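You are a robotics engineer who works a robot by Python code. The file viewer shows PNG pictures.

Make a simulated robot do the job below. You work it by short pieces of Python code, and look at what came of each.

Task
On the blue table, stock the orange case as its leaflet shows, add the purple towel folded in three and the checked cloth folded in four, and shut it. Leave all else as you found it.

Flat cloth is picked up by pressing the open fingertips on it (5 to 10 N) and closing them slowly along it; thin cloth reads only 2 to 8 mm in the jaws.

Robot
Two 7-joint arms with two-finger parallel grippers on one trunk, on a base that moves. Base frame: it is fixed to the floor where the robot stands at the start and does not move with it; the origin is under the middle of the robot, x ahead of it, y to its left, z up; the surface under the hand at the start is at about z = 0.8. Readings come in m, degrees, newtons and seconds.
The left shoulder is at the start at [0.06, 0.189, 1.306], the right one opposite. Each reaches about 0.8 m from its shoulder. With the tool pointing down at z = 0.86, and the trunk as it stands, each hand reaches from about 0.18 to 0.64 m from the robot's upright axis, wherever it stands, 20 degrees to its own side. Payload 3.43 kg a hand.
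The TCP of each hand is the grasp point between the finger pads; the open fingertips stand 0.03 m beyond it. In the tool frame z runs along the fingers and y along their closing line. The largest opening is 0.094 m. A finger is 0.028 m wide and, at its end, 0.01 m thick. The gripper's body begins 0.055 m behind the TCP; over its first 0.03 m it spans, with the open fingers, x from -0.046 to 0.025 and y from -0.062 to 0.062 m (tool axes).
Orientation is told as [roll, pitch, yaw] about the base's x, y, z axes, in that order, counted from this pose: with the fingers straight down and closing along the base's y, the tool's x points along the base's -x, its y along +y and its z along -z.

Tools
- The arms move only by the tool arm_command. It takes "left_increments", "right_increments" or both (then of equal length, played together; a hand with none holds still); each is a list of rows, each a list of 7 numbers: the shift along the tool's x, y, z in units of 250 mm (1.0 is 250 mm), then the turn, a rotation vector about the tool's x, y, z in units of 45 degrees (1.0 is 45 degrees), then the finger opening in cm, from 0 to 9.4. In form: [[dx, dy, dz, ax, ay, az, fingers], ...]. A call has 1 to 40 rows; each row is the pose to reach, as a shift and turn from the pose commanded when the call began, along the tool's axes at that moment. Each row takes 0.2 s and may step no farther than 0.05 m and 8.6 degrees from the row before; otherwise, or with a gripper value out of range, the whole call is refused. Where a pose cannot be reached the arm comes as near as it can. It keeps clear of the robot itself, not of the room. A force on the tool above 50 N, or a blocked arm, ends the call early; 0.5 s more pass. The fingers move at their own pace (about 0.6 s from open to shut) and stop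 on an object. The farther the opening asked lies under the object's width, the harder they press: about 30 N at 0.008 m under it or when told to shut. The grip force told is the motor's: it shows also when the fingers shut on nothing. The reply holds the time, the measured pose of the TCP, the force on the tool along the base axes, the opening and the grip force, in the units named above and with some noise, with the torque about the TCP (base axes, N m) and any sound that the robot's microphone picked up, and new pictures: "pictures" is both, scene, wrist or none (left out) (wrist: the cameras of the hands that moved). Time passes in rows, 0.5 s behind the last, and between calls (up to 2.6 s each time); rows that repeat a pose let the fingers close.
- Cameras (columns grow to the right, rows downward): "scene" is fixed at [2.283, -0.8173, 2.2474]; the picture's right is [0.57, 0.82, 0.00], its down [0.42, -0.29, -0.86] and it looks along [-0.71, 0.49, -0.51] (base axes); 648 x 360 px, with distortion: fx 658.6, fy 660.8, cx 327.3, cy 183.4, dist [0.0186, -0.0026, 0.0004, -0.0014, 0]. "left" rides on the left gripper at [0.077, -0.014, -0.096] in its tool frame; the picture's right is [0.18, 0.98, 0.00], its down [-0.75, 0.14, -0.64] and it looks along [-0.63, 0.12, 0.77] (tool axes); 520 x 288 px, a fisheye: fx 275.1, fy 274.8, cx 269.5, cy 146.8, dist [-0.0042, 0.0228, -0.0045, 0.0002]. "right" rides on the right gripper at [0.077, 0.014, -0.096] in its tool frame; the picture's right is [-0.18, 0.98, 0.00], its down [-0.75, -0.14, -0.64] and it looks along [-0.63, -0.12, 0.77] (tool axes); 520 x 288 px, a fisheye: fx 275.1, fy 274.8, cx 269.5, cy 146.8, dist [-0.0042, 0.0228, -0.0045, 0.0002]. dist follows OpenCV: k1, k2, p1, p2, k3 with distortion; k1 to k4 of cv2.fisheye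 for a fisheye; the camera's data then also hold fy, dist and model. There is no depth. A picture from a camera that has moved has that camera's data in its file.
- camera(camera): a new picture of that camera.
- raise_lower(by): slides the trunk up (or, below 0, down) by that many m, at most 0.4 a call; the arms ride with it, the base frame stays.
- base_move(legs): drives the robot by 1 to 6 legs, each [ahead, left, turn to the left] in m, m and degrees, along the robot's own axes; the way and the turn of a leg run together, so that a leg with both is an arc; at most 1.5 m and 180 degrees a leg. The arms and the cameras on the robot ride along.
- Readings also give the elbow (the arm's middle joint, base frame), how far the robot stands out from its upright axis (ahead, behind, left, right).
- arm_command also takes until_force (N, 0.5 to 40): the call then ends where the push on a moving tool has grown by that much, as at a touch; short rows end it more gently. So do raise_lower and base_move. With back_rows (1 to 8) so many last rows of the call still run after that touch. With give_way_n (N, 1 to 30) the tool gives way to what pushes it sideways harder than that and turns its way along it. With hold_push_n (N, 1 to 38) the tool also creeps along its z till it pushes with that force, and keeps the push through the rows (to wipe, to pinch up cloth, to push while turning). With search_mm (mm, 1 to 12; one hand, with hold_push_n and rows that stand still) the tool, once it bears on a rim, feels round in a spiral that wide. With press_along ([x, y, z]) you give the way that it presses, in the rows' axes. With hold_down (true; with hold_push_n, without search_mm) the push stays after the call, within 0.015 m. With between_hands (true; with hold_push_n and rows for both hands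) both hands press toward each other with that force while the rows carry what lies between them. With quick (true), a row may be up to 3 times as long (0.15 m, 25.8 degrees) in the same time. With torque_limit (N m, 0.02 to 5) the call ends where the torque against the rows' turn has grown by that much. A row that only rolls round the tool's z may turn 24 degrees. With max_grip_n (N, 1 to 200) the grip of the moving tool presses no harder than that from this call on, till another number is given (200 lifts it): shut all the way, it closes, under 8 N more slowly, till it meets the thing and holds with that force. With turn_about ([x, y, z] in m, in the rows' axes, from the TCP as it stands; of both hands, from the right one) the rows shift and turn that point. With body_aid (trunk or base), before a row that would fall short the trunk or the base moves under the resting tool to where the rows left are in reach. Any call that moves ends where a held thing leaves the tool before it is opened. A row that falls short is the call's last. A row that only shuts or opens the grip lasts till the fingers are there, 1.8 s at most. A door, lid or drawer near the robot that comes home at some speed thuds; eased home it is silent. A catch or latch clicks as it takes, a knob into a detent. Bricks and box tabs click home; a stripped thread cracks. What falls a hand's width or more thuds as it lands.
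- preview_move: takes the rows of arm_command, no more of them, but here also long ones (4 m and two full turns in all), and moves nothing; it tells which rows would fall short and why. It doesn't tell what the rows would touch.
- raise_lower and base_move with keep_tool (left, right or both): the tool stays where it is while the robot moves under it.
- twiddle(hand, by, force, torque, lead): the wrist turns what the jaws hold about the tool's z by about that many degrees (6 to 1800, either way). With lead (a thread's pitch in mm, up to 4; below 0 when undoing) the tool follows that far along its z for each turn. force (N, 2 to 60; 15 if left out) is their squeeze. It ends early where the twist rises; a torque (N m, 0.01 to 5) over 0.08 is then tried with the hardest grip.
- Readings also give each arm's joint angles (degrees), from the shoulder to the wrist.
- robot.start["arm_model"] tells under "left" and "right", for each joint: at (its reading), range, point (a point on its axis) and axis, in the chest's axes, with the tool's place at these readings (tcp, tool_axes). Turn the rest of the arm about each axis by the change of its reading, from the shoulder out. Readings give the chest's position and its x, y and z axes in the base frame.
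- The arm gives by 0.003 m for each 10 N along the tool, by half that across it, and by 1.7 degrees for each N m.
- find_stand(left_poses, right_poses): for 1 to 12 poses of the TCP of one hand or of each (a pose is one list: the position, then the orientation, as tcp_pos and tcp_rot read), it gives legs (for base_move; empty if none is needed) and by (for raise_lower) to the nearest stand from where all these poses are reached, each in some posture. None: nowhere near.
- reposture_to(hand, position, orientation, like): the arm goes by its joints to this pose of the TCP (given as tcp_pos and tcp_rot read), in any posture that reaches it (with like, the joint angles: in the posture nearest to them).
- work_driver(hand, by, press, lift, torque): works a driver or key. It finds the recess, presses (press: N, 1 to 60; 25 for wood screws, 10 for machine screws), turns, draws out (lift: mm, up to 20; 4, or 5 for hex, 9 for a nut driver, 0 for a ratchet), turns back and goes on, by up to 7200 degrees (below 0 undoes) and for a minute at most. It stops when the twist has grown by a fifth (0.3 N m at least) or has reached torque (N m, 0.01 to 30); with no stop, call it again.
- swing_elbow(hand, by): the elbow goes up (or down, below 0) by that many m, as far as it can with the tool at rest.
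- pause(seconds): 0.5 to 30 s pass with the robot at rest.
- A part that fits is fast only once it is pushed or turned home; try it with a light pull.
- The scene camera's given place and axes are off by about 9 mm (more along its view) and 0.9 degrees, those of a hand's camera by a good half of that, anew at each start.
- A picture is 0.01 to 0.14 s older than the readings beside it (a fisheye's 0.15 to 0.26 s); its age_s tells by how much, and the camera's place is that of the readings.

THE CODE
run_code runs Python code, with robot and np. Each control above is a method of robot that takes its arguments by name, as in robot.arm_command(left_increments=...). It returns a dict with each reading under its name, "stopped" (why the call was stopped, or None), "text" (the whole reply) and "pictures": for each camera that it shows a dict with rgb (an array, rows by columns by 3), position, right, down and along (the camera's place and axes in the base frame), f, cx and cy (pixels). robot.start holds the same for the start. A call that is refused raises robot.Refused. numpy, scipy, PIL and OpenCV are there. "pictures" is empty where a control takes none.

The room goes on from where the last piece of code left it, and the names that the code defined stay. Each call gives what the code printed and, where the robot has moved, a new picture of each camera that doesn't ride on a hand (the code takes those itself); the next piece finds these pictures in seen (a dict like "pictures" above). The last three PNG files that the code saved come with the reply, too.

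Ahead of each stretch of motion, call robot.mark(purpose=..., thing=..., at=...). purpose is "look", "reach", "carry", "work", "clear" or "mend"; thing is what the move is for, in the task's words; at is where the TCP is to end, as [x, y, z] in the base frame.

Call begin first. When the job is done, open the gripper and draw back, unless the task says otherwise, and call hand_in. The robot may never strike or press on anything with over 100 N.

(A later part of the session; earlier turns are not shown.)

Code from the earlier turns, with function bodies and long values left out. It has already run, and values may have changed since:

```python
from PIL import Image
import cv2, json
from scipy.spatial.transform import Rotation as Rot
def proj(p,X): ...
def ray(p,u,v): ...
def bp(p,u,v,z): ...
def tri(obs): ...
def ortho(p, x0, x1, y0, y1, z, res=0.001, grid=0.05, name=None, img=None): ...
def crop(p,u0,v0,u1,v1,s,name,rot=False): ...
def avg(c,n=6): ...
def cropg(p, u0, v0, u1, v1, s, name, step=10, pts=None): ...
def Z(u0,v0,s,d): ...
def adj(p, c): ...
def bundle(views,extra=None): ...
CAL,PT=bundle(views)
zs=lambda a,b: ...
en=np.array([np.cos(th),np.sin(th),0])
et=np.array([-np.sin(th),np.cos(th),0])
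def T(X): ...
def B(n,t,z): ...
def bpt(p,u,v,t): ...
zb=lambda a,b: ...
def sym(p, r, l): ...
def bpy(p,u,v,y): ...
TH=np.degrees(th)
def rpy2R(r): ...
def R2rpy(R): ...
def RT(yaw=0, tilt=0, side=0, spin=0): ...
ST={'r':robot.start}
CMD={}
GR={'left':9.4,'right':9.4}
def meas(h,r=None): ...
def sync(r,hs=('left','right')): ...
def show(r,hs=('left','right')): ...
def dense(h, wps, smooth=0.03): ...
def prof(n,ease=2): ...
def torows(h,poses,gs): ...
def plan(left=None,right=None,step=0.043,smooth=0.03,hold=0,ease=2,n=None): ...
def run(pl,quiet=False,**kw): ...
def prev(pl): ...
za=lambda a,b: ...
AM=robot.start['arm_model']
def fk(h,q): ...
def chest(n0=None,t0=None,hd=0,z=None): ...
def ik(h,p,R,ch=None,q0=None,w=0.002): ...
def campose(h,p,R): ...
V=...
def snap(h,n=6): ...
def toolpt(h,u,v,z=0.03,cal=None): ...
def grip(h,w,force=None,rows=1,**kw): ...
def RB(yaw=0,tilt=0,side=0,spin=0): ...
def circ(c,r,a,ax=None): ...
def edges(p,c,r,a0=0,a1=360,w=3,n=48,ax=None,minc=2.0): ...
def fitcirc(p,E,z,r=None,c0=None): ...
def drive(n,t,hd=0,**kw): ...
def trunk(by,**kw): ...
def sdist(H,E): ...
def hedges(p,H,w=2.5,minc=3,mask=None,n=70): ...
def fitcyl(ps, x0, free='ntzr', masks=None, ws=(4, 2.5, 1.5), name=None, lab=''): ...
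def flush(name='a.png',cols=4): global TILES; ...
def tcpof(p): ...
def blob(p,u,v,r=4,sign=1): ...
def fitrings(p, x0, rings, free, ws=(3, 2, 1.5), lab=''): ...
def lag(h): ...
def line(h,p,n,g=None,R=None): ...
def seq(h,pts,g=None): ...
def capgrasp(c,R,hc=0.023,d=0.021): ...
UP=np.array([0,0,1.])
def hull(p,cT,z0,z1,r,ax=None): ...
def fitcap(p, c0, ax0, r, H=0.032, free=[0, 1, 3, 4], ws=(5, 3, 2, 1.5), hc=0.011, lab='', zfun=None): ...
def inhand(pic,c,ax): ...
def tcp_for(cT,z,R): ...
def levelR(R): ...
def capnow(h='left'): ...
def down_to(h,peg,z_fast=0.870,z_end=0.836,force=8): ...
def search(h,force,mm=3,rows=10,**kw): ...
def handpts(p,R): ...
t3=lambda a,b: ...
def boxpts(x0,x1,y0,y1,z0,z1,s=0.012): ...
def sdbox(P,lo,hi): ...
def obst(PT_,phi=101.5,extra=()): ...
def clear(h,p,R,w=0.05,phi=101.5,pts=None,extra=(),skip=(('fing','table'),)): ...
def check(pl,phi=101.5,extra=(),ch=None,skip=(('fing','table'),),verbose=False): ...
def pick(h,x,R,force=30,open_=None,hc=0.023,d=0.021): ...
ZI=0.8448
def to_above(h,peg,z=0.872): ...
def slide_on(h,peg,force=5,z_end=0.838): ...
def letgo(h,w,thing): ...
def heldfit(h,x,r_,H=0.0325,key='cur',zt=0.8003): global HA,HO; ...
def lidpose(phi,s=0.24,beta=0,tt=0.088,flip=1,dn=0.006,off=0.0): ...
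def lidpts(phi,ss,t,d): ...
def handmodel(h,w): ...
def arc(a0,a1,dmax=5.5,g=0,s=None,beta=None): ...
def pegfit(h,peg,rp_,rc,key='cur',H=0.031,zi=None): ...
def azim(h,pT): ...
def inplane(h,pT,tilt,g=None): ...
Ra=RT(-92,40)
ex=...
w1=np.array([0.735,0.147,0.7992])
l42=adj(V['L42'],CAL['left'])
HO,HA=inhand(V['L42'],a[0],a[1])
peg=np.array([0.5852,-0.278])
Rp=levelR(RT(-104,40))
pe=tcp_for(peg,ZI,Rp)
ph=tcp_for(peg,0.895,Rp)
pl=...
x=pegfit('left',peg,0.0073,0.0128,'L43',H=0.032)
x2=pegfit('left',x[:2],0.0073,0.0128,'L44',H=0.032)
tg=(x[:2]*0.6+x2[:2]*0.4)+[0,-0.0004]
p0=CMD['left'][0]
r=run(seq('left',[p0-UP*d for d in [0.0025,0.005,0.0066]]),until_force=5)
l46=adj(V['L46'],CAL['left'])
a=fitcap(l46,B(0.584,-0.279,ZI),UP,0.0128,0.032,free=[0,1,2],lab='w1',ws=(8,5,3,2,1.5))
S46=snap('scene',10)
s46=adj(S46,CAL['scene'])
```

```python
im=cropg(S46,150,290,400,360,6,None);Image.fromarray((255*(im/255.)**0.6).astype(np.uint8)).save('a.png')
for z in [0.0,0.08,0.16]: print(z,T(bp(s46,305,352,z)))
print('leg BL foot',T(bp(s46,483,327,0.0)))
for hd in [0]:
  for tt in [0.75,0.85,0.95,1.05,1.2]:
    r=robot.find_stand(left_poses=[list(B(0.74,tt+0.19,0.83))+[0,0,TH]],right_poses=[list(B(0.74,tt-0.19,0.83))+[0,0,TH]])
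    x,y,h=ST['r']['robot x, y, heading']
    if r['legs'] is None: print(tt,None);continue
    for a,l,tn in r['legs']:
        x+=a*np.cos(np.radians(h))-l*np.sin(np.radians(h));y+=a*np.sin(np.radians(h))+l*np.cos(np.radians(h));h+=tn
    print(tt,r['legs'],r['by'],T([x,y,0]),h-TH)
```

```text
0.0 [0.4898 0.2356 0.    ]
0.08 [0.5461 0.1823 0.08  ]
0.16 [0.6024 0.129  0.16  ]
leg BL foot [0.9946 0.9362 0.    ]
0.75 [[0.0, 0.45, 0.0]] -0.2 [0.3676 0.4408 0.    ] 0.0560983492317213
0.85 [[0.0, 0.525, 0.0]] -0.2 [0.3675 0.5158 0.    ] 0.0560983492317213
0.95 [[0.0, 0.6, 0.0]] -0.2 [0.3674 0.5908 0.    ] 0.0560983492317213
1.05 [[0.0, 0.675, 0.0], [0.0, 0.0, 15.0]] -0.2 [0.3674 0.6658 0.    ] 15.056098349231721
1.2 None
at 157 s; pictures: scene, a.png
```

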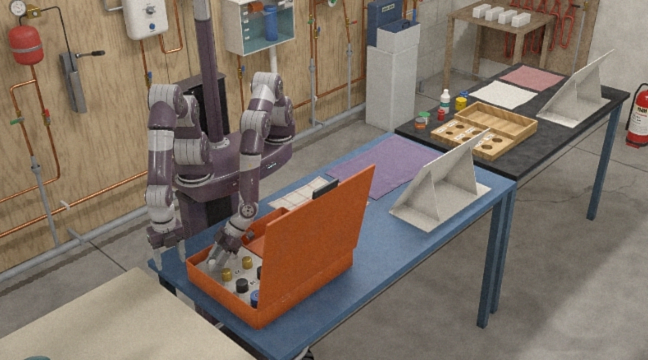

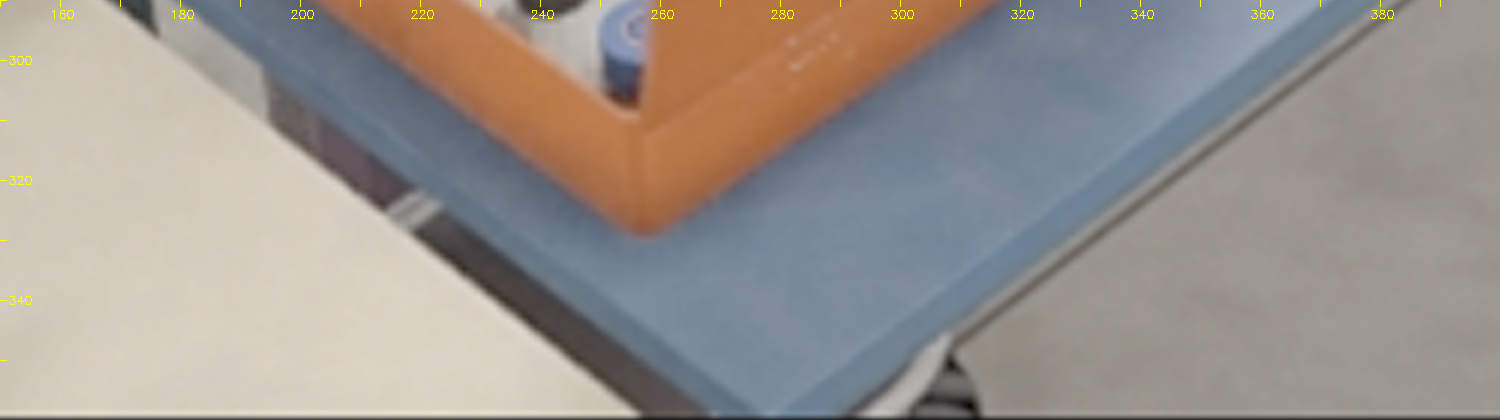

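```python
def fkfast(h):
    m=AM[h];P_=np.array(m['point']);A_=np.array(m['axis']);A_/=np.linalg.norm(A_,axis=1)[:,None];at=np.array(m['at']);tcp=np.array(m['tcp']);TA=np.array(m['tool_axes']).T
    Ks=[np.array([[0,-a[2],a[1]],[a[2],0,-a[0]],[-a[1],a[0],0]]) for a in A_];K2=[k@k for k in Ks];I=np.eye(3)
    def f(q):
        R=I;t=np.zeros(3);pts=np.zeros((7,3));ax=np.zeros((7,3));d=np.radians(q-at)
        for i in range(7):
            pts[i]=R@P_[i]+t;ax[i]=R@A_[i];Ri=I+np.sin(d[i])*Ks[i]+(1-np.cos(d[i]))*K2[i];t=t+R@(P_[i]-Ri@P_[i]);R=R@Ri
        return R@tcp+t,R@TA,pts,ax
    return f
FF={h:fkfast(h) for h in AM}
def ikf(h,p,R,ch,q0,marg=2.5,it=40):
    c,C=ch;pl_=C.T@(p-c);Rl=C.T@R;rg=np.array(AM[h]['range'])+[marg,-marg];q=np.clip(np.array(q0,float),rg[:,0],rg[:,1])
    for _ in range(it):
        a,b,pts,ax=FF[h](q);E=Rl@b.T;w=0.5*np.array([E[2,1]-E[1,2],E[0,2]-E[2,0],E[1,0]-E[0,1]]);s=np.linalg.norm(w)
        if s>1e-9:w*=np.arctan2(s,(np.trace(E)-1)/2)/s
        e=np.r_[pl_-a,0.2*w]
        if np.linalg.norm(e)<2e-4:break
        J=np.r_[np.cross(ax,a-pts).T,0.2*ax.T];free=np.ones(7,bool)
        for _2 in range(3):
            Jf=J*free;dq=Jf.T@np.linalg.solve(Jf@Jf.T+2e-5*np.eye(6),e)
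            bad=((q<=rg[:,0]+1e-6)&(dq<0))|((q>=rg[:,1]-1e-6)&(dq>0))
            if not bad.any():break
            free&=~bad
        dq=np.degrees(dq);dq*=min(1,20/max(np.abs(dq).max(),1e-9));q=np.clip(q+dq,rg[:,0],rg[:,1])
    return q,np.linalg.norm(e)*1000,pts@C.T+c
def spheres(h,pts,p,R):
    P=[];r=[]
    for i,j,rad in [(0,1,0.06),(1,2,0.052),(2,3,0.05),(3,5,0.043)]:
        for s in np.linspace(0,1,6):P.append(pts[i]+(pts[j]-pts[i])*s);r.append(rad)
    for a,rad in [((0,0,-0.17),0.04),((0,0,-0.13),0.04),((0,0.025,-0.078),0.036),((0,-0.025,-0.078),0.036),((-0.025,0,-0.07),0.025),((0.075,0,-0.107),0.024),((0,0,-0.02),0.03),((0,0,0.01),0.03)]:
        P.append(p+R@np.array(a));r.append(rad)
    return np.array(P),np.array(r)
def chestdist(P,r,ch):
    L_=(P-ch[0])@ch[1];L_=L_.copy();L_[:,0]+=0.9*L_[:,1]**2*(L_[:,0]>0)
    return (sdbox(L_,[-0.2,-0.25,-0.176],[0.168,0.25,-0.10])-r).min()
def evalpair(seqL,seqR,ch):
    qs={};worst=0;aa=1;cc=1
    for h,sq in(('left',seqL),('right',seqR)):
        c,C=ch;s=c+C@np.array([0.059,0.189 if h=='left' else -0.189,0]);d=C.T@(sq[0][0]-s);az=np.degrees(np.arctan2(d[1],d[0]));xl=C.T@sq[0][1][:,0];yw=np.degrees(np.arctan2(-xl[1],-xl[0]))
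        j7=((yw-az+180)%360-180)
        qs[h]=np.array([az,50,25,75,0,30,j7]) if h=='left' else np.array([-az,50,25,75,0,30,-j7])
    for (pl_,Rl),(pr_,Rr_) in zip(seqL,seqR):
        qs['left'],e1,a=ikf('left',pl_,Rl,ch,qs['left']);qs['right'],e2,b=ikf('right',pr_,Rr_,ch,qs['right']);worst=max(worst,e1,e2)
        if worst>3:return worst,0,0
        A1,r1_=spheres('left',a,pl_,Rl);A2,r2_=spheres('right',b,pr_,Rr_)
        aa=min(aa,(np.linalg.norm(A1[:,None]-A2[None],axis=2)-r1_[:,None]-r2_[None]).min())
        cc=min(cc,chestdist(A1[18:],r1_[18:],ch),chestdist(A2[18:],r2_[18:],ch))
    return worst,aa,cc
def foldseq(n,t0,t1,lean,spin=0):
    sg=np.sign(t1-t0);out=[]
    for f,hh in[(0,0),(0.25,0.085),(0.5,0.115),(0.75,0.085),(1,0.015)]:
        R=RT(0,0,-sg*lean*f,spin);out.append((B(n,t0+(t1-t0)*f,0.803+hh)-0.03*R[:,2],R))
    return out
import itertools,time
t_=time.time();RES={}
for nm,(ta,tb_) in dict(f1=(0.945,0.66),f2=(0.50,0.785)).items():
  for far in['left','right']:
    for lean in[0,20]:
      best=[]
      for n0,t0,hd,zc in itertools.product([0.06,0.12,0.18],[0.45,0.53,0.61,0.68,0.76,0.84],[-20,0,20],[1.22,1.29]):
        if t0>0.69 and n0>0.07:continue
        if n0>0.07 and t0>0.65 and hd!=0:continue
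        sf=foldseq(0.645,ta,tb_,lean);sn=foldseq(0.415,ta,tb_,lean)
        e,aa,cc=evalpair(*( (sf,sn) if far=='left' else (sn,sf)),chest(n0,t0,hd,zc))
        if e<1:best.append((round(min(aa,cc),3),n0,t0,hd,zc,round(aa,3),round(cc,3)))
      RES[nm,far,lean]=sorted(best,reverse=True);print(nm,far,lean,len(best),[tuple(float(v) for v in b) for b in RES[nm,far,lean][:6]])
print(time.time()-t_)
```

```text
f1 left 0 10 [(0.031, 0.06, 0.76, -20.0, 1.22, 0.037, 0.031), (0.017, 0.12, 0.68, 0.0, 1.22, 0.017, 0.034), (0.005, 0.12, 0.68, 0.0, 1.29, 0.012, 0.005), (-0.004, 0.18, 0.61, 0.0, 1.22, -0.004, -0.004), (-0.014, 0.18, 0.68, 0.0, 1.29, -0.014, -0.01), (-0.018, 0.18, 0.68, 0.0, 1.22, 0.007, -0.018)]
f1 left 20 4 [(-0.006, 0.18, 0.61, 0.0, 1.22, 0.003, -0.006), (-0.008, 0.18, 0.61, 20.0, 1.22, -0.008, 0.003), (-0.01, 0.18, 0.68, 0.0, 1.29, 0.017, -0.01), (-0.023, 0.18, 0.68, 0.0, 1.22, 0.012, -0.023)]
f1 right 0 2 [(0.036, 0.06, 0.84, 20.0, 1.22, 0.036, 0.045), (-0.005, 0.06, 0.84, 20.0, 1.29, 0.046, -0.005)]
f1 right 20 0 []
f2 left 0 23 [(0.036, 0.06, 0.61, -20.0, 1.22, 0.036, 0.047), (0.016, 0.12, 0.53, 0.0, 1.22, 0.016, 0.033), (0.015, 0.12, 0.61, 0.0, 1.22, 0.015, 0.029), (0.012, 0.12, 0.61, -20.0, 1.22, 0.013, 0.012), (0.007, 0.12, 0.53, 0.0, 1.29, 0.007, 0.026), (0.002, 0.18, 0.61, 0.0, 1.29, 0.002, 0.011)]
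f2 left 20 0 []
f2 right 0 12 [(0.034, 0.06, 0.68, 20.0, 1.22, 0.038, 0.034), (0.021, 0.12, 0.68, 0.0, 1.22, 0.021, 0.029), (0.017, 0.12, 0.61, 20.0, 1.22, 0.031, 0.017), (0.012, 0.12, 0.61, 20.0, 1.29, 0.035, 0.012), (0.002, 0.18, 0.68, 0.0, 1.29, 0.002, 0.009), (-0.005, 0.18, 0.53, 20.0, 1.29, 0.024, -0.005)]
f2 right 20 0 []
7.123727560043335
at 157 s; pictures: none, as the robot has not moved
```

```python
def legclear(n0,t0,hd):
    a=np.radians(hd);P=np.array([[n-n0,t-t0,0] for n in(0.345,0.39) for t in(0.935,0.98,1.0,1.05)])
    L_=P@Rot.from_euler('z',a).as_matrix();return sdbox(L_,[-0.26,-0.23,-1],[0.25,0.23,1]).min()
best=[]
for n0,t0,hd,zc in itertools.product([0.05,0.08,0.11,0.14],[0.62,0.65,0.68,0.71,0.74],[-25,-18,-10,0],[1.17,1.22]):
    lc=legclear(n0,t0,hd)
    if lc<0.03:continue
    ch=chest(n0,t0,hd,zc);o=[]
    for ta,tb_ in[(0.945,0.66),(0.50,0.785)]:
        o.append(evalpair(foldseq(0.64,ta,tb_,0),foldseq(0.415,ta,tb_,0),ch))
        if o[-1][0]>1:break
    o=np.array(o)
    if o[:,0].max()<1:best.append((round(o[:,1:].min(),3),n0,t0,hd,zc,round(o[:,1].min(),3),round(o[:,2].min(),3),round(lc,3)))
for b in sorted(best,reverse=True)[:10]:print([float(v) for v in b])
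for lean in [0,10,15]:
  for nm,(ta,tb_) in dict(f1=(0.945,0.66),f2=(0.50,0.785)).items():
    best=[]
    for n0,t0,hd,zc in itertools.product([0.03,0.06,0.09,0.12],np.arange(0.52,0.84,0.04),[-30,-20,-10,0],[1.17,1.22]):
        lc=legclear(n0,t0,hd)
        if lc<0.03:continue
        e,aa,cc=evalpair(foldseq(0.64,ta,tb_,lean),foldseq(0.415,ta,tb_,lean),chest(n0,t0,hd,zc))
        if e<1:best.append((round(min(aa,cc),3),n0,round(t0,2),hd,zc,round(aa,3),round(cc,3),round(lc,3)))
    print(nm,lean,[[float(v) for v in b] for b in sorted(best,reverse=True)[:4]])
```

```text
[0.008, 0.14, 0.65, 0.0, 1.17, 0.011, 0.008, 0.055]
[0.005, 0.14, 0.68, -10.0, 1.22, 0.013, 0.005, 0.057]
[0.003, 0.14, 0.68, -10.0, 1.17, 0.004, 0.003, 0.057]
[0.003, 0.11, 0.71, -18.0, 1.17, 0.003, 0.021, 0.057]
[0.002, 0.14, 0.62, 0.0, 1.17, 0.002, 0.008, 0.085]
[-0.0, 0.14, 0.65, -10.0, 1.17, -0.0, 0.002, 0.086]
[-0.002, 0.11, 0.68, -18.0, 1.17, -0.002, 0.021, 0.085]
[-0.008, 0.11, 0.74, -25.0, 1.22, -0.007, -0.008, 0.046]
[-0.008, 0.11, 0.74, -25.0, 1.17, -0.008, 0.003, 0.046]
[-0.009, 0.14, 0.65, -10.0, 1.22, 0.006, -0.009, 0.086]
f1 0 [[0.031, 0.06, 0.76, -20.0, 1.22, 0.038, 0.031, 0.032], [0.03, 0.03, 0.76, -20.0, 1.17, 0.03, 0.061, 0.042], [0.028, 0.03, 0.8, -30.0, 1.17, 0.028, 0.05, 0.044], [0.027, 0.06, 0.72, -10.0, 1.22, 0.027, 0.045, 0.031]]
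f2 0 [[0.04, 0.09, 0.68, -20.0, 1.22, 0.04, 0.046, 0.097], [0.04, 0.06, 0.64, -20.0, 1.22, 0.04, 0.056, 0.145], [0.039, 0.09, 0.72, -30.0, 1.22, 0.039, 0.04, 0.084], [0.038, 0.09, 0.68, -20.0, 1.17, 0.038, 0.044, 0.097]]
f1 10 [[0.02, 0.12, 0.64, 0.0, 1.22, 0.02, 0.026, 0.065], [0.019, 0.06, 0.72, -20.0, 1.17, 0.019, 0.046, 0.07], [0.018, 0.09, 0.68, -10.0, 1.17, 0.018, 0.052, 0.065], [0.016, 0.12, 0.68, -10.0, 1.22, 0.022, 0.016, 0.06]]
f2 10 [[0.036, 0.06, 0.64, -20.0, 1.22, 0.036, 0.039, 0.145], [0.032, 0.09, 0.68, -20.0, 1.22, 0.032, 0.043, 0.097], [0.029, 0.09, 0.6, -10.0, 1.22, 0.029, 0.051, 0.144], [0.026, 0.09, 0.72, -30.0, 1.22, 0.026, 0.027, 0.084]]
f1 15 [[0.02, 0.12, 0.64, 0.0, 1.22, 0.02, 0.026, 0.065], [0.019, 0.09, 0.68, -10.0, 1.17, 0.019, 0.052, 0.065], [0.016, 0.12, 0.68, -10.0, 1.22, 0.023, 0.016, 0.06], [0.015, 0.09, 0.68, -10.0, 1.22, 0.029, 0.015, 0.065]]
f2 15 [[0.031, 0.09, 0.68, -20.0, 1.22, 0.031, 0.033, 0.097], [0.021, 0.09, 0.68, -20.0, 1.17, 0.021, 0.04, 0.097], [0.019, 0.09, 0.72, -30.0, 1.22, 0.022, 0.019, 0.084], [0.018, 0.12, 0.72, -20.0, 1.22, 0.018, 0.021, 0.049]]
at 157 s; pictures: none, as the robot has not moved
```

```python
p0=CMD['left'][0]
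wp=[(p0+B(0,0.02,0.075),None),inplane('left',(0.66,-0.16,1.0),46),inplane('left',(0.70,-0.10,1.02),28),inplane('left',(0.725,-0.04,1.04),13),inplane('left',(0.74,0.02,1.06),2),(B(0.75,0.22,1.10),RT(0,0),5.0)]
pl=plan(left=wp,smooth=0.02,hold=1)
n=len(pl['left'][0])
pr_=plan(right=[(B(0.66,-0.24,1.10),RT(0,0),5.0)],hold=1)['right'];k=len(pr_[0])
pl['right']=([CMD['right']]*(n-k)+pr_[0],[GR['right']]*(n-k)+pr_[1])
check(pl,extra=ex[1:]);r=prev(pl);assert 'every row' in r['text']
robot.mark(purpose='clear',thing='white cap',at=list(B(0.75,0.22,1.10)))
run(pl)
V['R47']=snap('right');V['L47']=snap('left');cropg(V['R47'],0,0,520,288,3,'b.png');
```

```text
left clearance [(0.017, 'fing-b22R', 0), (0.026, 'fing-case', 1), (0.048, 'fing-case', 2), (0.061, 'fing-b22R', 3)]
right clearance [(0.158, 'fing-case', 17), (0.16, 'fing-case', 16), (0.164, 'fing-case', 18), (0.167, 'fing-case', 15)]
24 rows: every row is in reach
t 162.4 stopped None base [0.3623, 0.0654, 11.7] chest z 1.2204
  left T [0.7504 0.2193 1.1009] rot [0.0, -0.3, 11.3] F [0.6, -0.5, 0.3] M [0.05, 0.08, -0.02] w 0.0507 gf 0.0 q [6.7, -11.5, 55.7, 89.0, 0.0, 46.5, -7.1]
  right T [ 0.6608 -0.2399  1.0979] rot [0.0, -0.5, 11.2] F [-0.6, 0.3, 0.4] M [-0.05, -0.09, 0.0] w 0.0504 gf 0.0 q [10.5, -10.1, 31.0, 126.7, 0.1, 32.0, -10.1]
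   ["left joints allow a turn about the tool's z of: [160.0, -180.0]", "right joints allow a turn about the tool's z of: [180.0, -160.0]"]
at 162 s; pictures: scene, b.png
```

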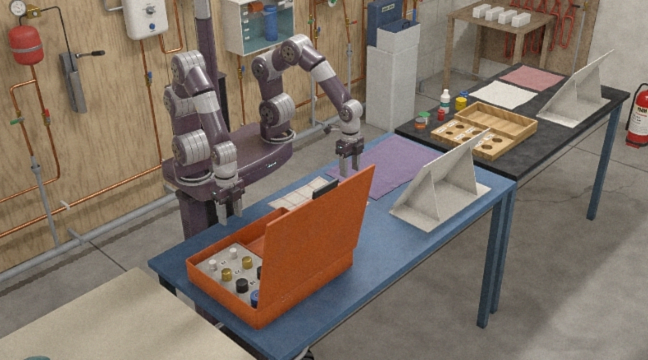

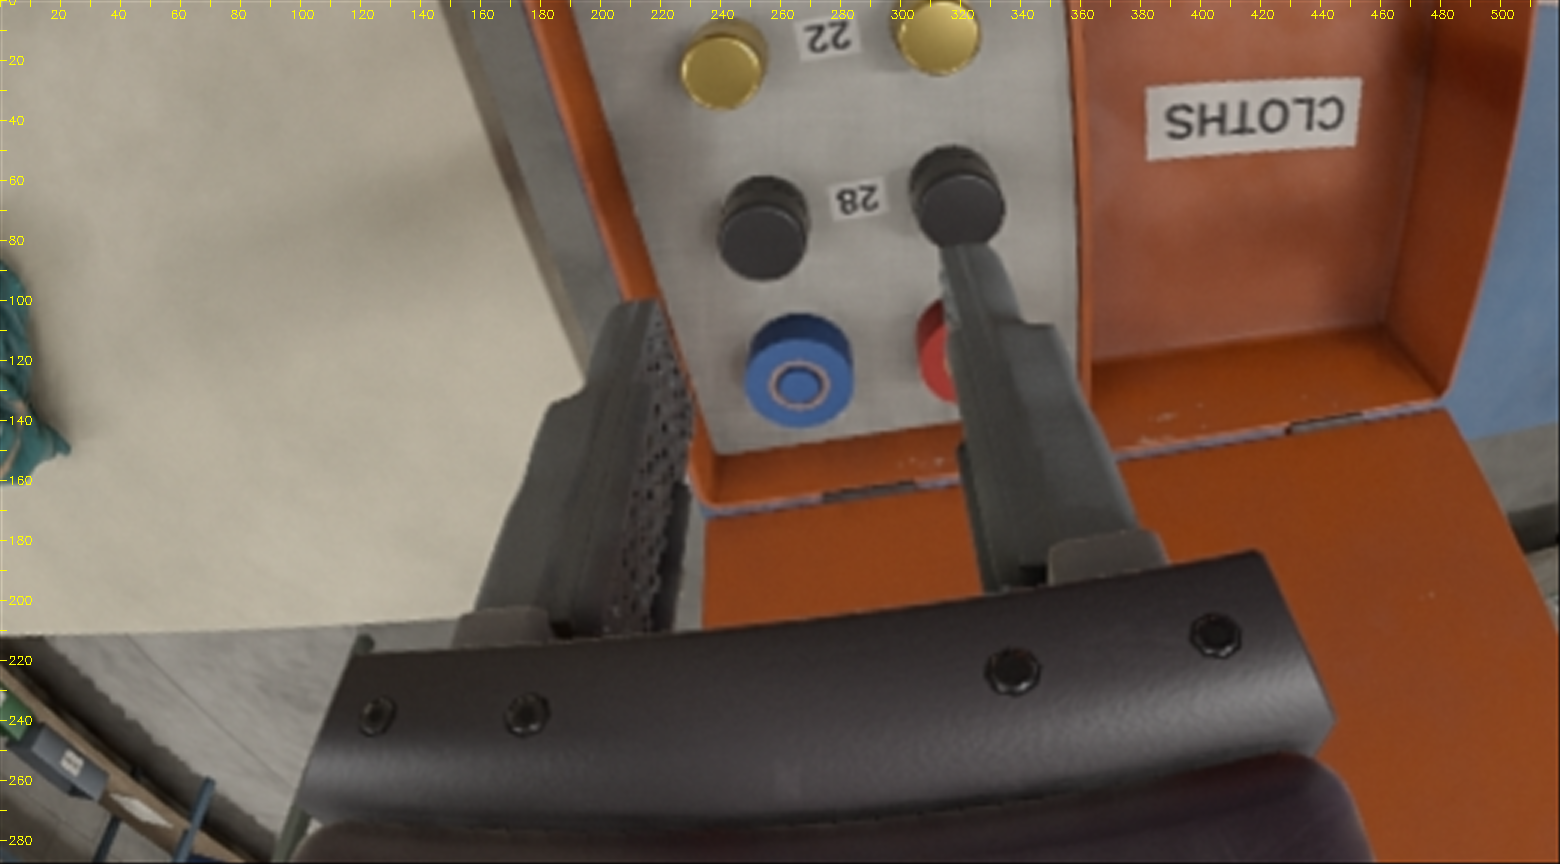

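```python
def vmap(stand):
    x,y,h=ST['r']['robot x, y, heading'];C0=Rot.from_euler('z',h,degrees=True).as_matrix();c0=np.array([x,y,0])
    C1=Rot.from_euler('z',TH+stand[2],degrees=True).as_matrix();c1=B(stand[0],stand[1],0);dz=np.array([0,0,ST['r']['chest position'][2]-stand[3]]) if len(stand)>3 else 0
    return lambda p,R:(c0+C0@C1.T@(p-c1)+dz,C0@C1.T@R)
def vprev(stand,sl,sr,lab=''):
    m=vmap(stand);args={}
    for h,s in(('left',sl),('right',sr)):
        if s: args[h+'_increments']=torows(h,[m(*a) for a in s],[3]*len(s))
    try:t=robot.preview_move(**args)['text']
    except Exception as e:t='refused '+str(e)
    print(lab,stand,t[:330]);return 'every row' in t
def fs(n,ta,tb_,lean):
    s=foldseq(n,ta,tb_,lean);return [(s[0][0]+0.09*UP,s[0][1])]+s+[(s[-1][0]+B(0,np.sign(tb_-ta)*0.04,0.06),s[-1][1])]
for st in [(0.11,0.655,-3),(0.12,0.64,0),(0.09,0.68,-10),(0.06,0.75,-20),(0.11,0.69,-14),(0.09,0.68,-20)]:
    for lean in [15,25]:
        vprev(st,fs(0.64,0.945,0.66,lean),fs(0.415,0.945,0.66,lean),f'f1 {lean}')
        vprev(st,fs(0.64,0.50,0.785,lean),fs(0.415,0.50,0.785,lean),f'f2 {lean}')
```

```text
f1 15 (0.11, 0.655, -3) left hand would fall short: row 7 (row 7: joint 6 at its end (1 is at the shoulder); short by 0.008 m and 0.0 degrees; the last pose is in reach with the trunk moved by 0.05 m; with body_aid the robot looks for a place from which the rows are in reach)
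f2 15 (0.11, 0.655, -3) left hand would fall short: row 1, 2 (row 1: joint 6 at its end (1 is at the shoulder); short by 0.014 m and 0.0 degrees; another posture of the arm reaches the last pose; with body_aid the robot looks for a place from which the rows are in reach)
right hand would fall short: row 7 (row 7: the arm would meet the other arm; short
f1 25 (0.11, 0.655, -3) left hand would fall short: row 6, 7 (row 6: joint 6 at its end (1 is at the shoulder); short by 0.033 m and 2.0 degrees; another posture of the arm reaches the last pose; with body_aid the robot looks for a place from which the rows are in reach)
f2 25 (0.11, 0.655, -3) left hand would fall short: row 1, 2 (row 1: joint 6 at its end (1 is at the shoulder); short by 0.014 m and 0.0 degrees; another posture of the arm reaches the last pose; with body_aid the robot looks for a place from which the rows are in reach)
right hand would fall short: row 7 (row 7: joint 6 at its end (1 is at the shoulde
f1 15 (0.12, 0.64, 0) every row is in reach
f2 15 (0.12, 0.64, 0) left hand would fall short: row 1, 2 (row 1: joint 6 at its end (1 is at the shoulder); short by 0.008 m and 0.0 degrees; another posture of the arm reaches the last pose; with body_aid the robot looks for a place from which the rows are in reach)
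right hand would fall short: row 7 (row 7: the arm would meet the other arm; short
f1 25 (0.12, 0.64, 0) left hand would fall short: row 6, 7 (row 6: joint 6 at its end (1 is at the shoulder); short by 0.023 m and 1.0 degrees; another posture of the arm reaches the last pose; with body_aid the robot looks for a place from which the rows are in reach)
f2 25 (0.12, 0.64, 0) left hand would fall short: row 1, 2 (row 1: joint 6 at its end (1 is at the shoulder); short by 0.008 m and 0.0 degrees; another posture of the arm reaches the last pose; with body_aid the robot looks for a place from which the rows are in reach)
right hand would fall short: row 6, 7 (row 6: the arm would meet the other arm; sh
f1 15 (0.09, 0.68, -10) left hand would fall short: row 7 (row 7: joint 6 at its end (1 is at the shoulder); short by 0.025 m and 0.0 degrees; no clear posture reaches the last pose from here; it does with the base 0.1 m ahead and 0.0 to the left; it does with the tool turned by [-14.0, -6.0, 0.0] degrees about the base axes; with body_aid the robot lo
f2 15 (0.09, 0.68, -10) left hand would fall short: row 1, 2 (row 1: joint 6 at its end (1 is at the shoulder); short by 0.024 m and 1.0 degrees; another posture of the arm reaches the last pose; with body_aid the robot looks for a place from which the rows are in reach)
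right hand would fall short: row 7 (row 7: the arm would meet the other arm; short
f1 25 (0.09, 0.68, -10) left hand would fall short: row 6, 7 (row 6: joint 6 at its end (1 is at the shoulder); short by 0.043 m and 3.0 degrees; another posture of the arm reaches the last pose; with body_aid the robot looks for a place from which the rows are in reach)
f2 25 (0.09, 0.68, -10) left hand would fall short: row 1, 2 (row 1: joint 6 at its end (1 is at the shoulder); short by 0.024 m and 1.0 degrees; another posture of the arm reaches the last pose; with body_aid the robot looks for a place from which the rows are in reach)
right hand would fall short: row 6, 7 (row 6: joint 6 at its end (1 is at the shou
f1 15 (0.06, 0.75, -20) left hand would fall short: row 6, 7 (row 6: joint 6 at its end (1 is at the shoulder); short by 0.027 m and 1.0 degrees; no clear posture reaches the last pose from here; it does with the base 0.1 m ahead and 0.0 to the left; it does with the tool turned by [8.0, -12.0, -4.0] degrees about the base axes; with body_aid the robot
f2 15 (0.06, 0.75, -20) left hand would fall short: row 1, 2, 3 (row 1: joint 6 at its end (1 is at the shoulder); short by 0.073 m and 3.0 degrees; another posture of the arm reaches the last pose; with body_aid the robot looks for a place from which the rows are in reach)
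f1 25 (0.06, 0.75, -20) left hand would fall short: row 6, 7 (row 6: joint 6 at its end (1 is at the shoulder); short by 0.096 m and 6.0 degrees; no clear posture reaches the last pose from here; it does with the base 0.1 m ahead and 0.0 to the left; it does with the tool turned by [-26.0, -16.0, 0.0] degrees about the base axes; with body_aid the robo
f2 25 (0.06, 0.75, -20) left hand would fall short: row 1, 2, 3 (row 1: joint 6 at its end (1 is at the shoulder); short by 0.073 m and 3.0 degrees; another posture of the arm reaches the last pose; with body_aid the robot looks for a place from which the rows are in reach)
right hand would fall short: row 7 (row 7: joint 6 at its end (1 is at the shou
f1 15 (0.11, 0.69, -14) right hand would fall short: row 1, 2, 3, 4 (row 1: the arm would meet the robot's body; short by 0.292 m and 7.0 degrees; another posture of the arm reaches the last pose; with body_aid the robot looks for a place from which the rows are in reach)
f2 15 (0.11, 0.69, -14) right hand would fall short: row 7 (row 7: the arm would meet the other arm; short by 0.012 m and 0.0 degrees; another posture of the arm reaches the last pose; with body_aid the robot looks for a place from which the rows are in reach)
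f1 25 (0.11, 0.69, -14) left hand would fall short: row 6, 7 (row 6: joint 6 at its end (1 is at the shoulder); short by 0.01 m and 1.0 degrees; another posture of the arm reaches the last pose; with body_aid the robot looks for a place from which the rows are in reach)
right hand would fall short: row 1, 2, 3, 4 (row 1: the arm would meet the robot's 
f2 25 (0.11, 0.69, -14) right hand would fall short: row 7 (row 7: joint 6 at its end (1 is at the shoulder); short by 0.055 m and 0.0 degrees; another posture of the arm reaches the last pose; with body_aid the robot looks for a place from which the rows are in reach)
f1 15 (0.09, 0.68, -20) right hand would fall short: row 1, 2, 3, 4, 5, 6, 7 (row 1: the arm would meet the robot's body; short by 0.338 m and 11.0 degrees; another posture of the arm reaches the last pose; with body_aid the robot looks for a place from which the rows are in reach)
f2 15 (0.09, 0.68, -20) every row is in reach
f1 25 (0.09, 0.68, -20) left hand would fall short: row 7 (row 7: joint 6 at its end (1 is at the shoulder); short by 0.06 m and 0.0 degrees; another posture of the arm reaches the last pose; with body_aid the robot looks for a place from which the rows are in reach)
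right hand would fall short: row 1, 2, 3, 4, 5, 6, 7 (row 1: the arm would meet the ro
f2 25 (0.09, 0.68, -20) right hand would fall short: row 6, 7 (row 6: joint 6 at its end (1 is at the shoulder); short by 0.024 m and 1.0 degrees; the last pose is in reach with the trunk moved by -0.1 m; with body_aid the robot looks for a place from which the rows are in reach)
at 162 s; pictures: scene
```

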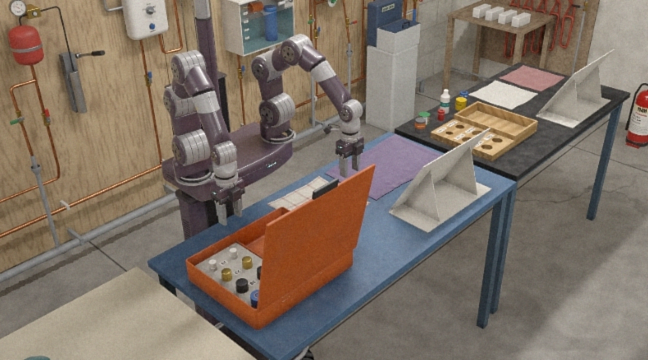

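```python
robot.mark(purpose='reach',thing='purple towel',at=list(B(0.64,0.945,0.833)))
drive(0.125,0.64,0)
V['L48']=snap('left');V['R48']=snap('right');V['S48']=snap('scene',10)
def orthoT(p,n0,n1,t0,t1,z=0.803,res=0.0005,grid=0.05,name=None,gam=1.0):
    ns=np.arange(n1,n0,-res);ts=np.arange(t1,t0,-res);NN,TT=np.meshgrid(ns,ts,indexing='ij')
    X=NN.ravel()[:,None]*en+TT.ravel()[:,None]*et+z*UP
    uv=proj(p,X).reshape(*NN.shape,2).astype(np.float32)
    im=np.ascontiguousarray(cv2.remap(p['rgb'],uv[...,0],uv[...,1],cv2.INTER_CUBIC));im=(255*(im/255.)**gam).astype(np.uint8);ov=im.copy()
    G=lambda a,b:np.arange(np.ceil(a/grid-1e-6)*grid,b,grid)
    for x in G(n0,n1):r=int(round((n1-x)/res));cv2.line(ov,(0,r),(im.shape[1],r),(255,255,0),1)
    for y in G(t0,t1):c=int(round((t1-y)/res));cv2.line(ov,(c,0),(c,im.shape[0]),(255,255,0),1)
    im=cv2.addWeighted(ov,0.22,im,0.78,0)
    for x in G(n0,n1):cv2.putText(im,f'{x:.2f}',(0,int(round((n1-x)/res))-2),0,0.45,(255,255,0),1)
    for y in G(t0,t1):cv2.putText(im,f'{y:.2f}',(int(round((t1-y)/res))+2,12),0,0.45,(255,255,0),1)
    if name:Image.fromarray(im).save(name)
    return im
A=lambda k:adj(V[k],CAL[V[k]['hand']])
orthoT(A('L48'),0.3,0.78,0.4,1.05,name='a.png');orthoT(A('R48'),0.3,0.78,0.1,0.9,res=0.0006,name='b.png');orthoT(A('S48'),0.3,0.78,0.1,1.05,res=0.0007,name='c.png');
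```

```text
leg [-0.24272599750902102, 0.6491872480468134, -0.0560983492317213]
t 166.4 stopped None base [-0.0156, 0.6577, 11.9] chest z 1.2205
  left T [0.5017 0.8733 1.1012] rot [0.1, -0.3, 11.3] F [-0.1, -0.7, 0.2] M [0.08, -0.03, -0.01] w 0.0507 gf 0.0 q [6.7, -11.6, 55.7, 89.0, 0.0, 46.6, -7.1]
  right T [0.4113 0.4146 1.0979] rot [0.0, -0.4, 11.3] F [-0.1, 0.3, 0.5] M [-0.04, -0.02, 0.0] w 0.0504 gf 0.1 q [10.5, -10.2, 30.9, 126.8, 0.1, 32.0, -10.1]
base T [0.1175 0.6473 0.    ] [0.43, 0.25, 0.27, 0.28]
at 166 s; pictures: scene, a.png, b.png, c.png
```

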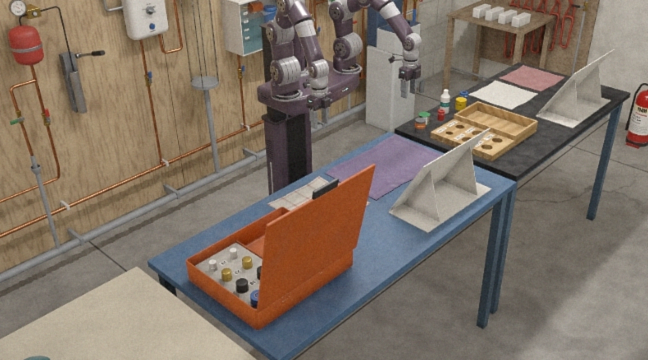

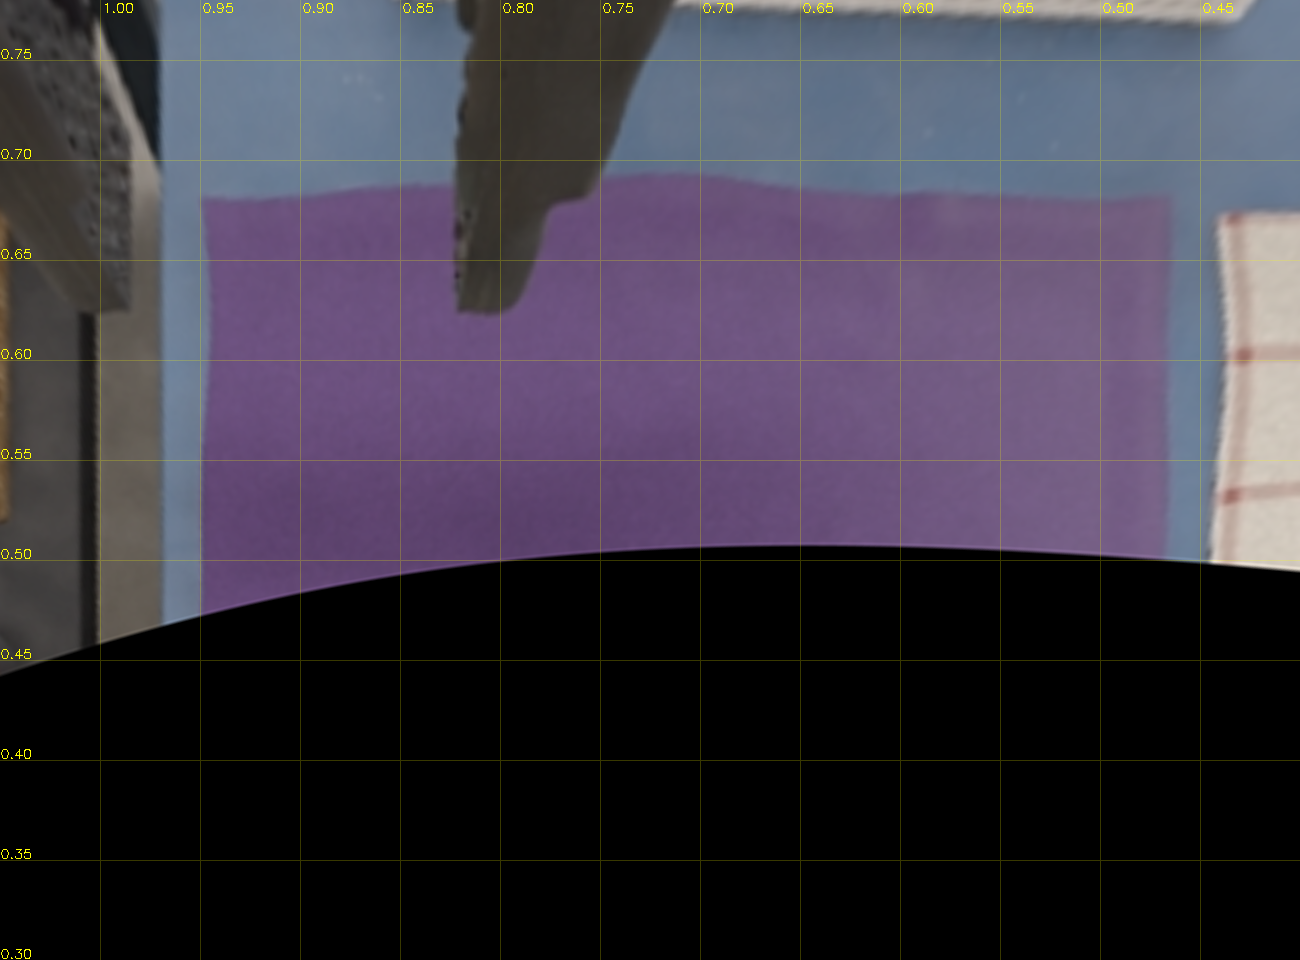

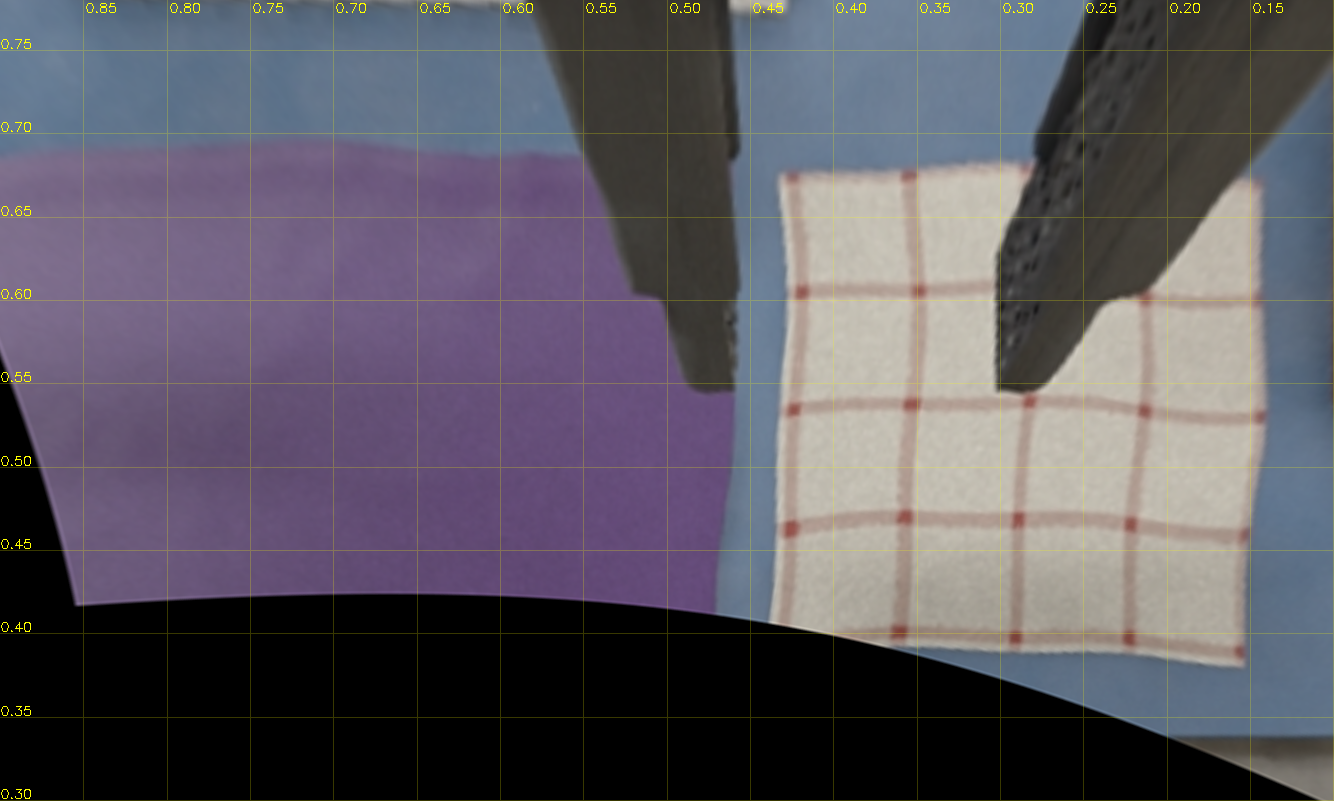

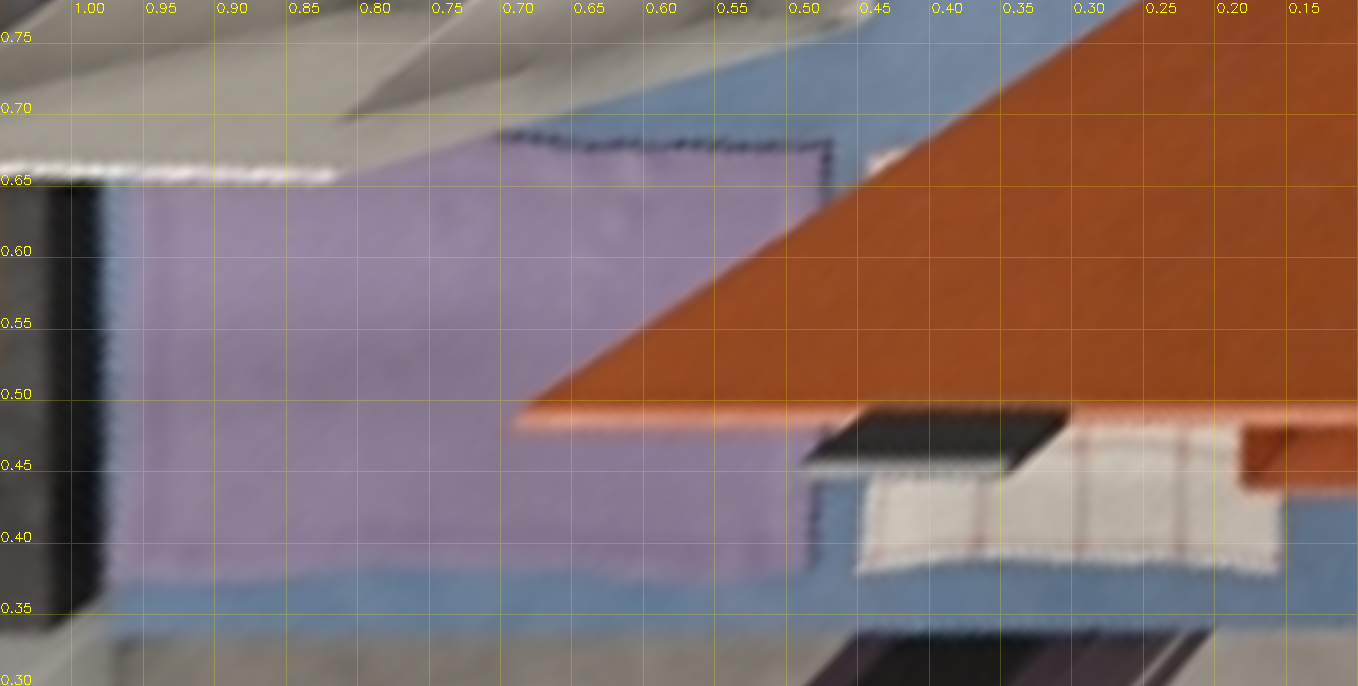

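```python
Rd=RT(0,0)
pl=plan(left=[(B(0.63,0.915,1.0),Rd),(B(0.645,0.917,0.895),Rd,4.0)],right=[(B(0.43,0.70,0.97),Rd),(B(0.42,0.917,0.895),Rd,4.0)],smooth=0.06,hold=1)
r=prev(pl);assert 'every row' in r['text']
run(pl)
V['L49']=snap('left');V['R49']=snap('right')
cropg(V['L49'],0,0,520,288,3,'a.png');cropg(V['R49'],0,0,520,288,3,'b.png')
Image.fromarray(np.hstack([orthoT(A('L49'),0.58,0.74,0.84,1.0,res=0.00025,grid=0.02),orthoT(A('R49'),0.36,0.52,0.84,1.0,res=0.00025,grid=0.02)])).save('c.png')
```

```text
16 rows: every row is in reach
t 170.9 stopped None base [-0.0157, 0.6577, 11.9] chest z 1.2232
  left T [0.6445 0.9174 0.8955] rot [-0.1, 0.0, 11.8] F [0.1, -0.5, 0.2] M [0.06, 0.03, 0.0] w 0.0408 gf 0.1 q [9.6, 48.8, 41.3, 51.6, 0.0, 38.2, -9.5]
  right T [0.4198 0.9176 0.8954] rot [-0.1, 0.0, 11.8] F [-1.0, 0.3, 0.5] M [-0.04, -0.14, 0.0] w 0.0403 gf 0.1 q [-62.2, 66.1, 15.9, 54.9, -0.2, 43.0, 62.2]
   ["left joints allow a turn about the tool's z of: [160.0, -180.0]", "right joints allow a turn about the tool's z of: [110.0, -230.0]"]
at 171 s; pictures: scene, a.png, b.png, c.png
```

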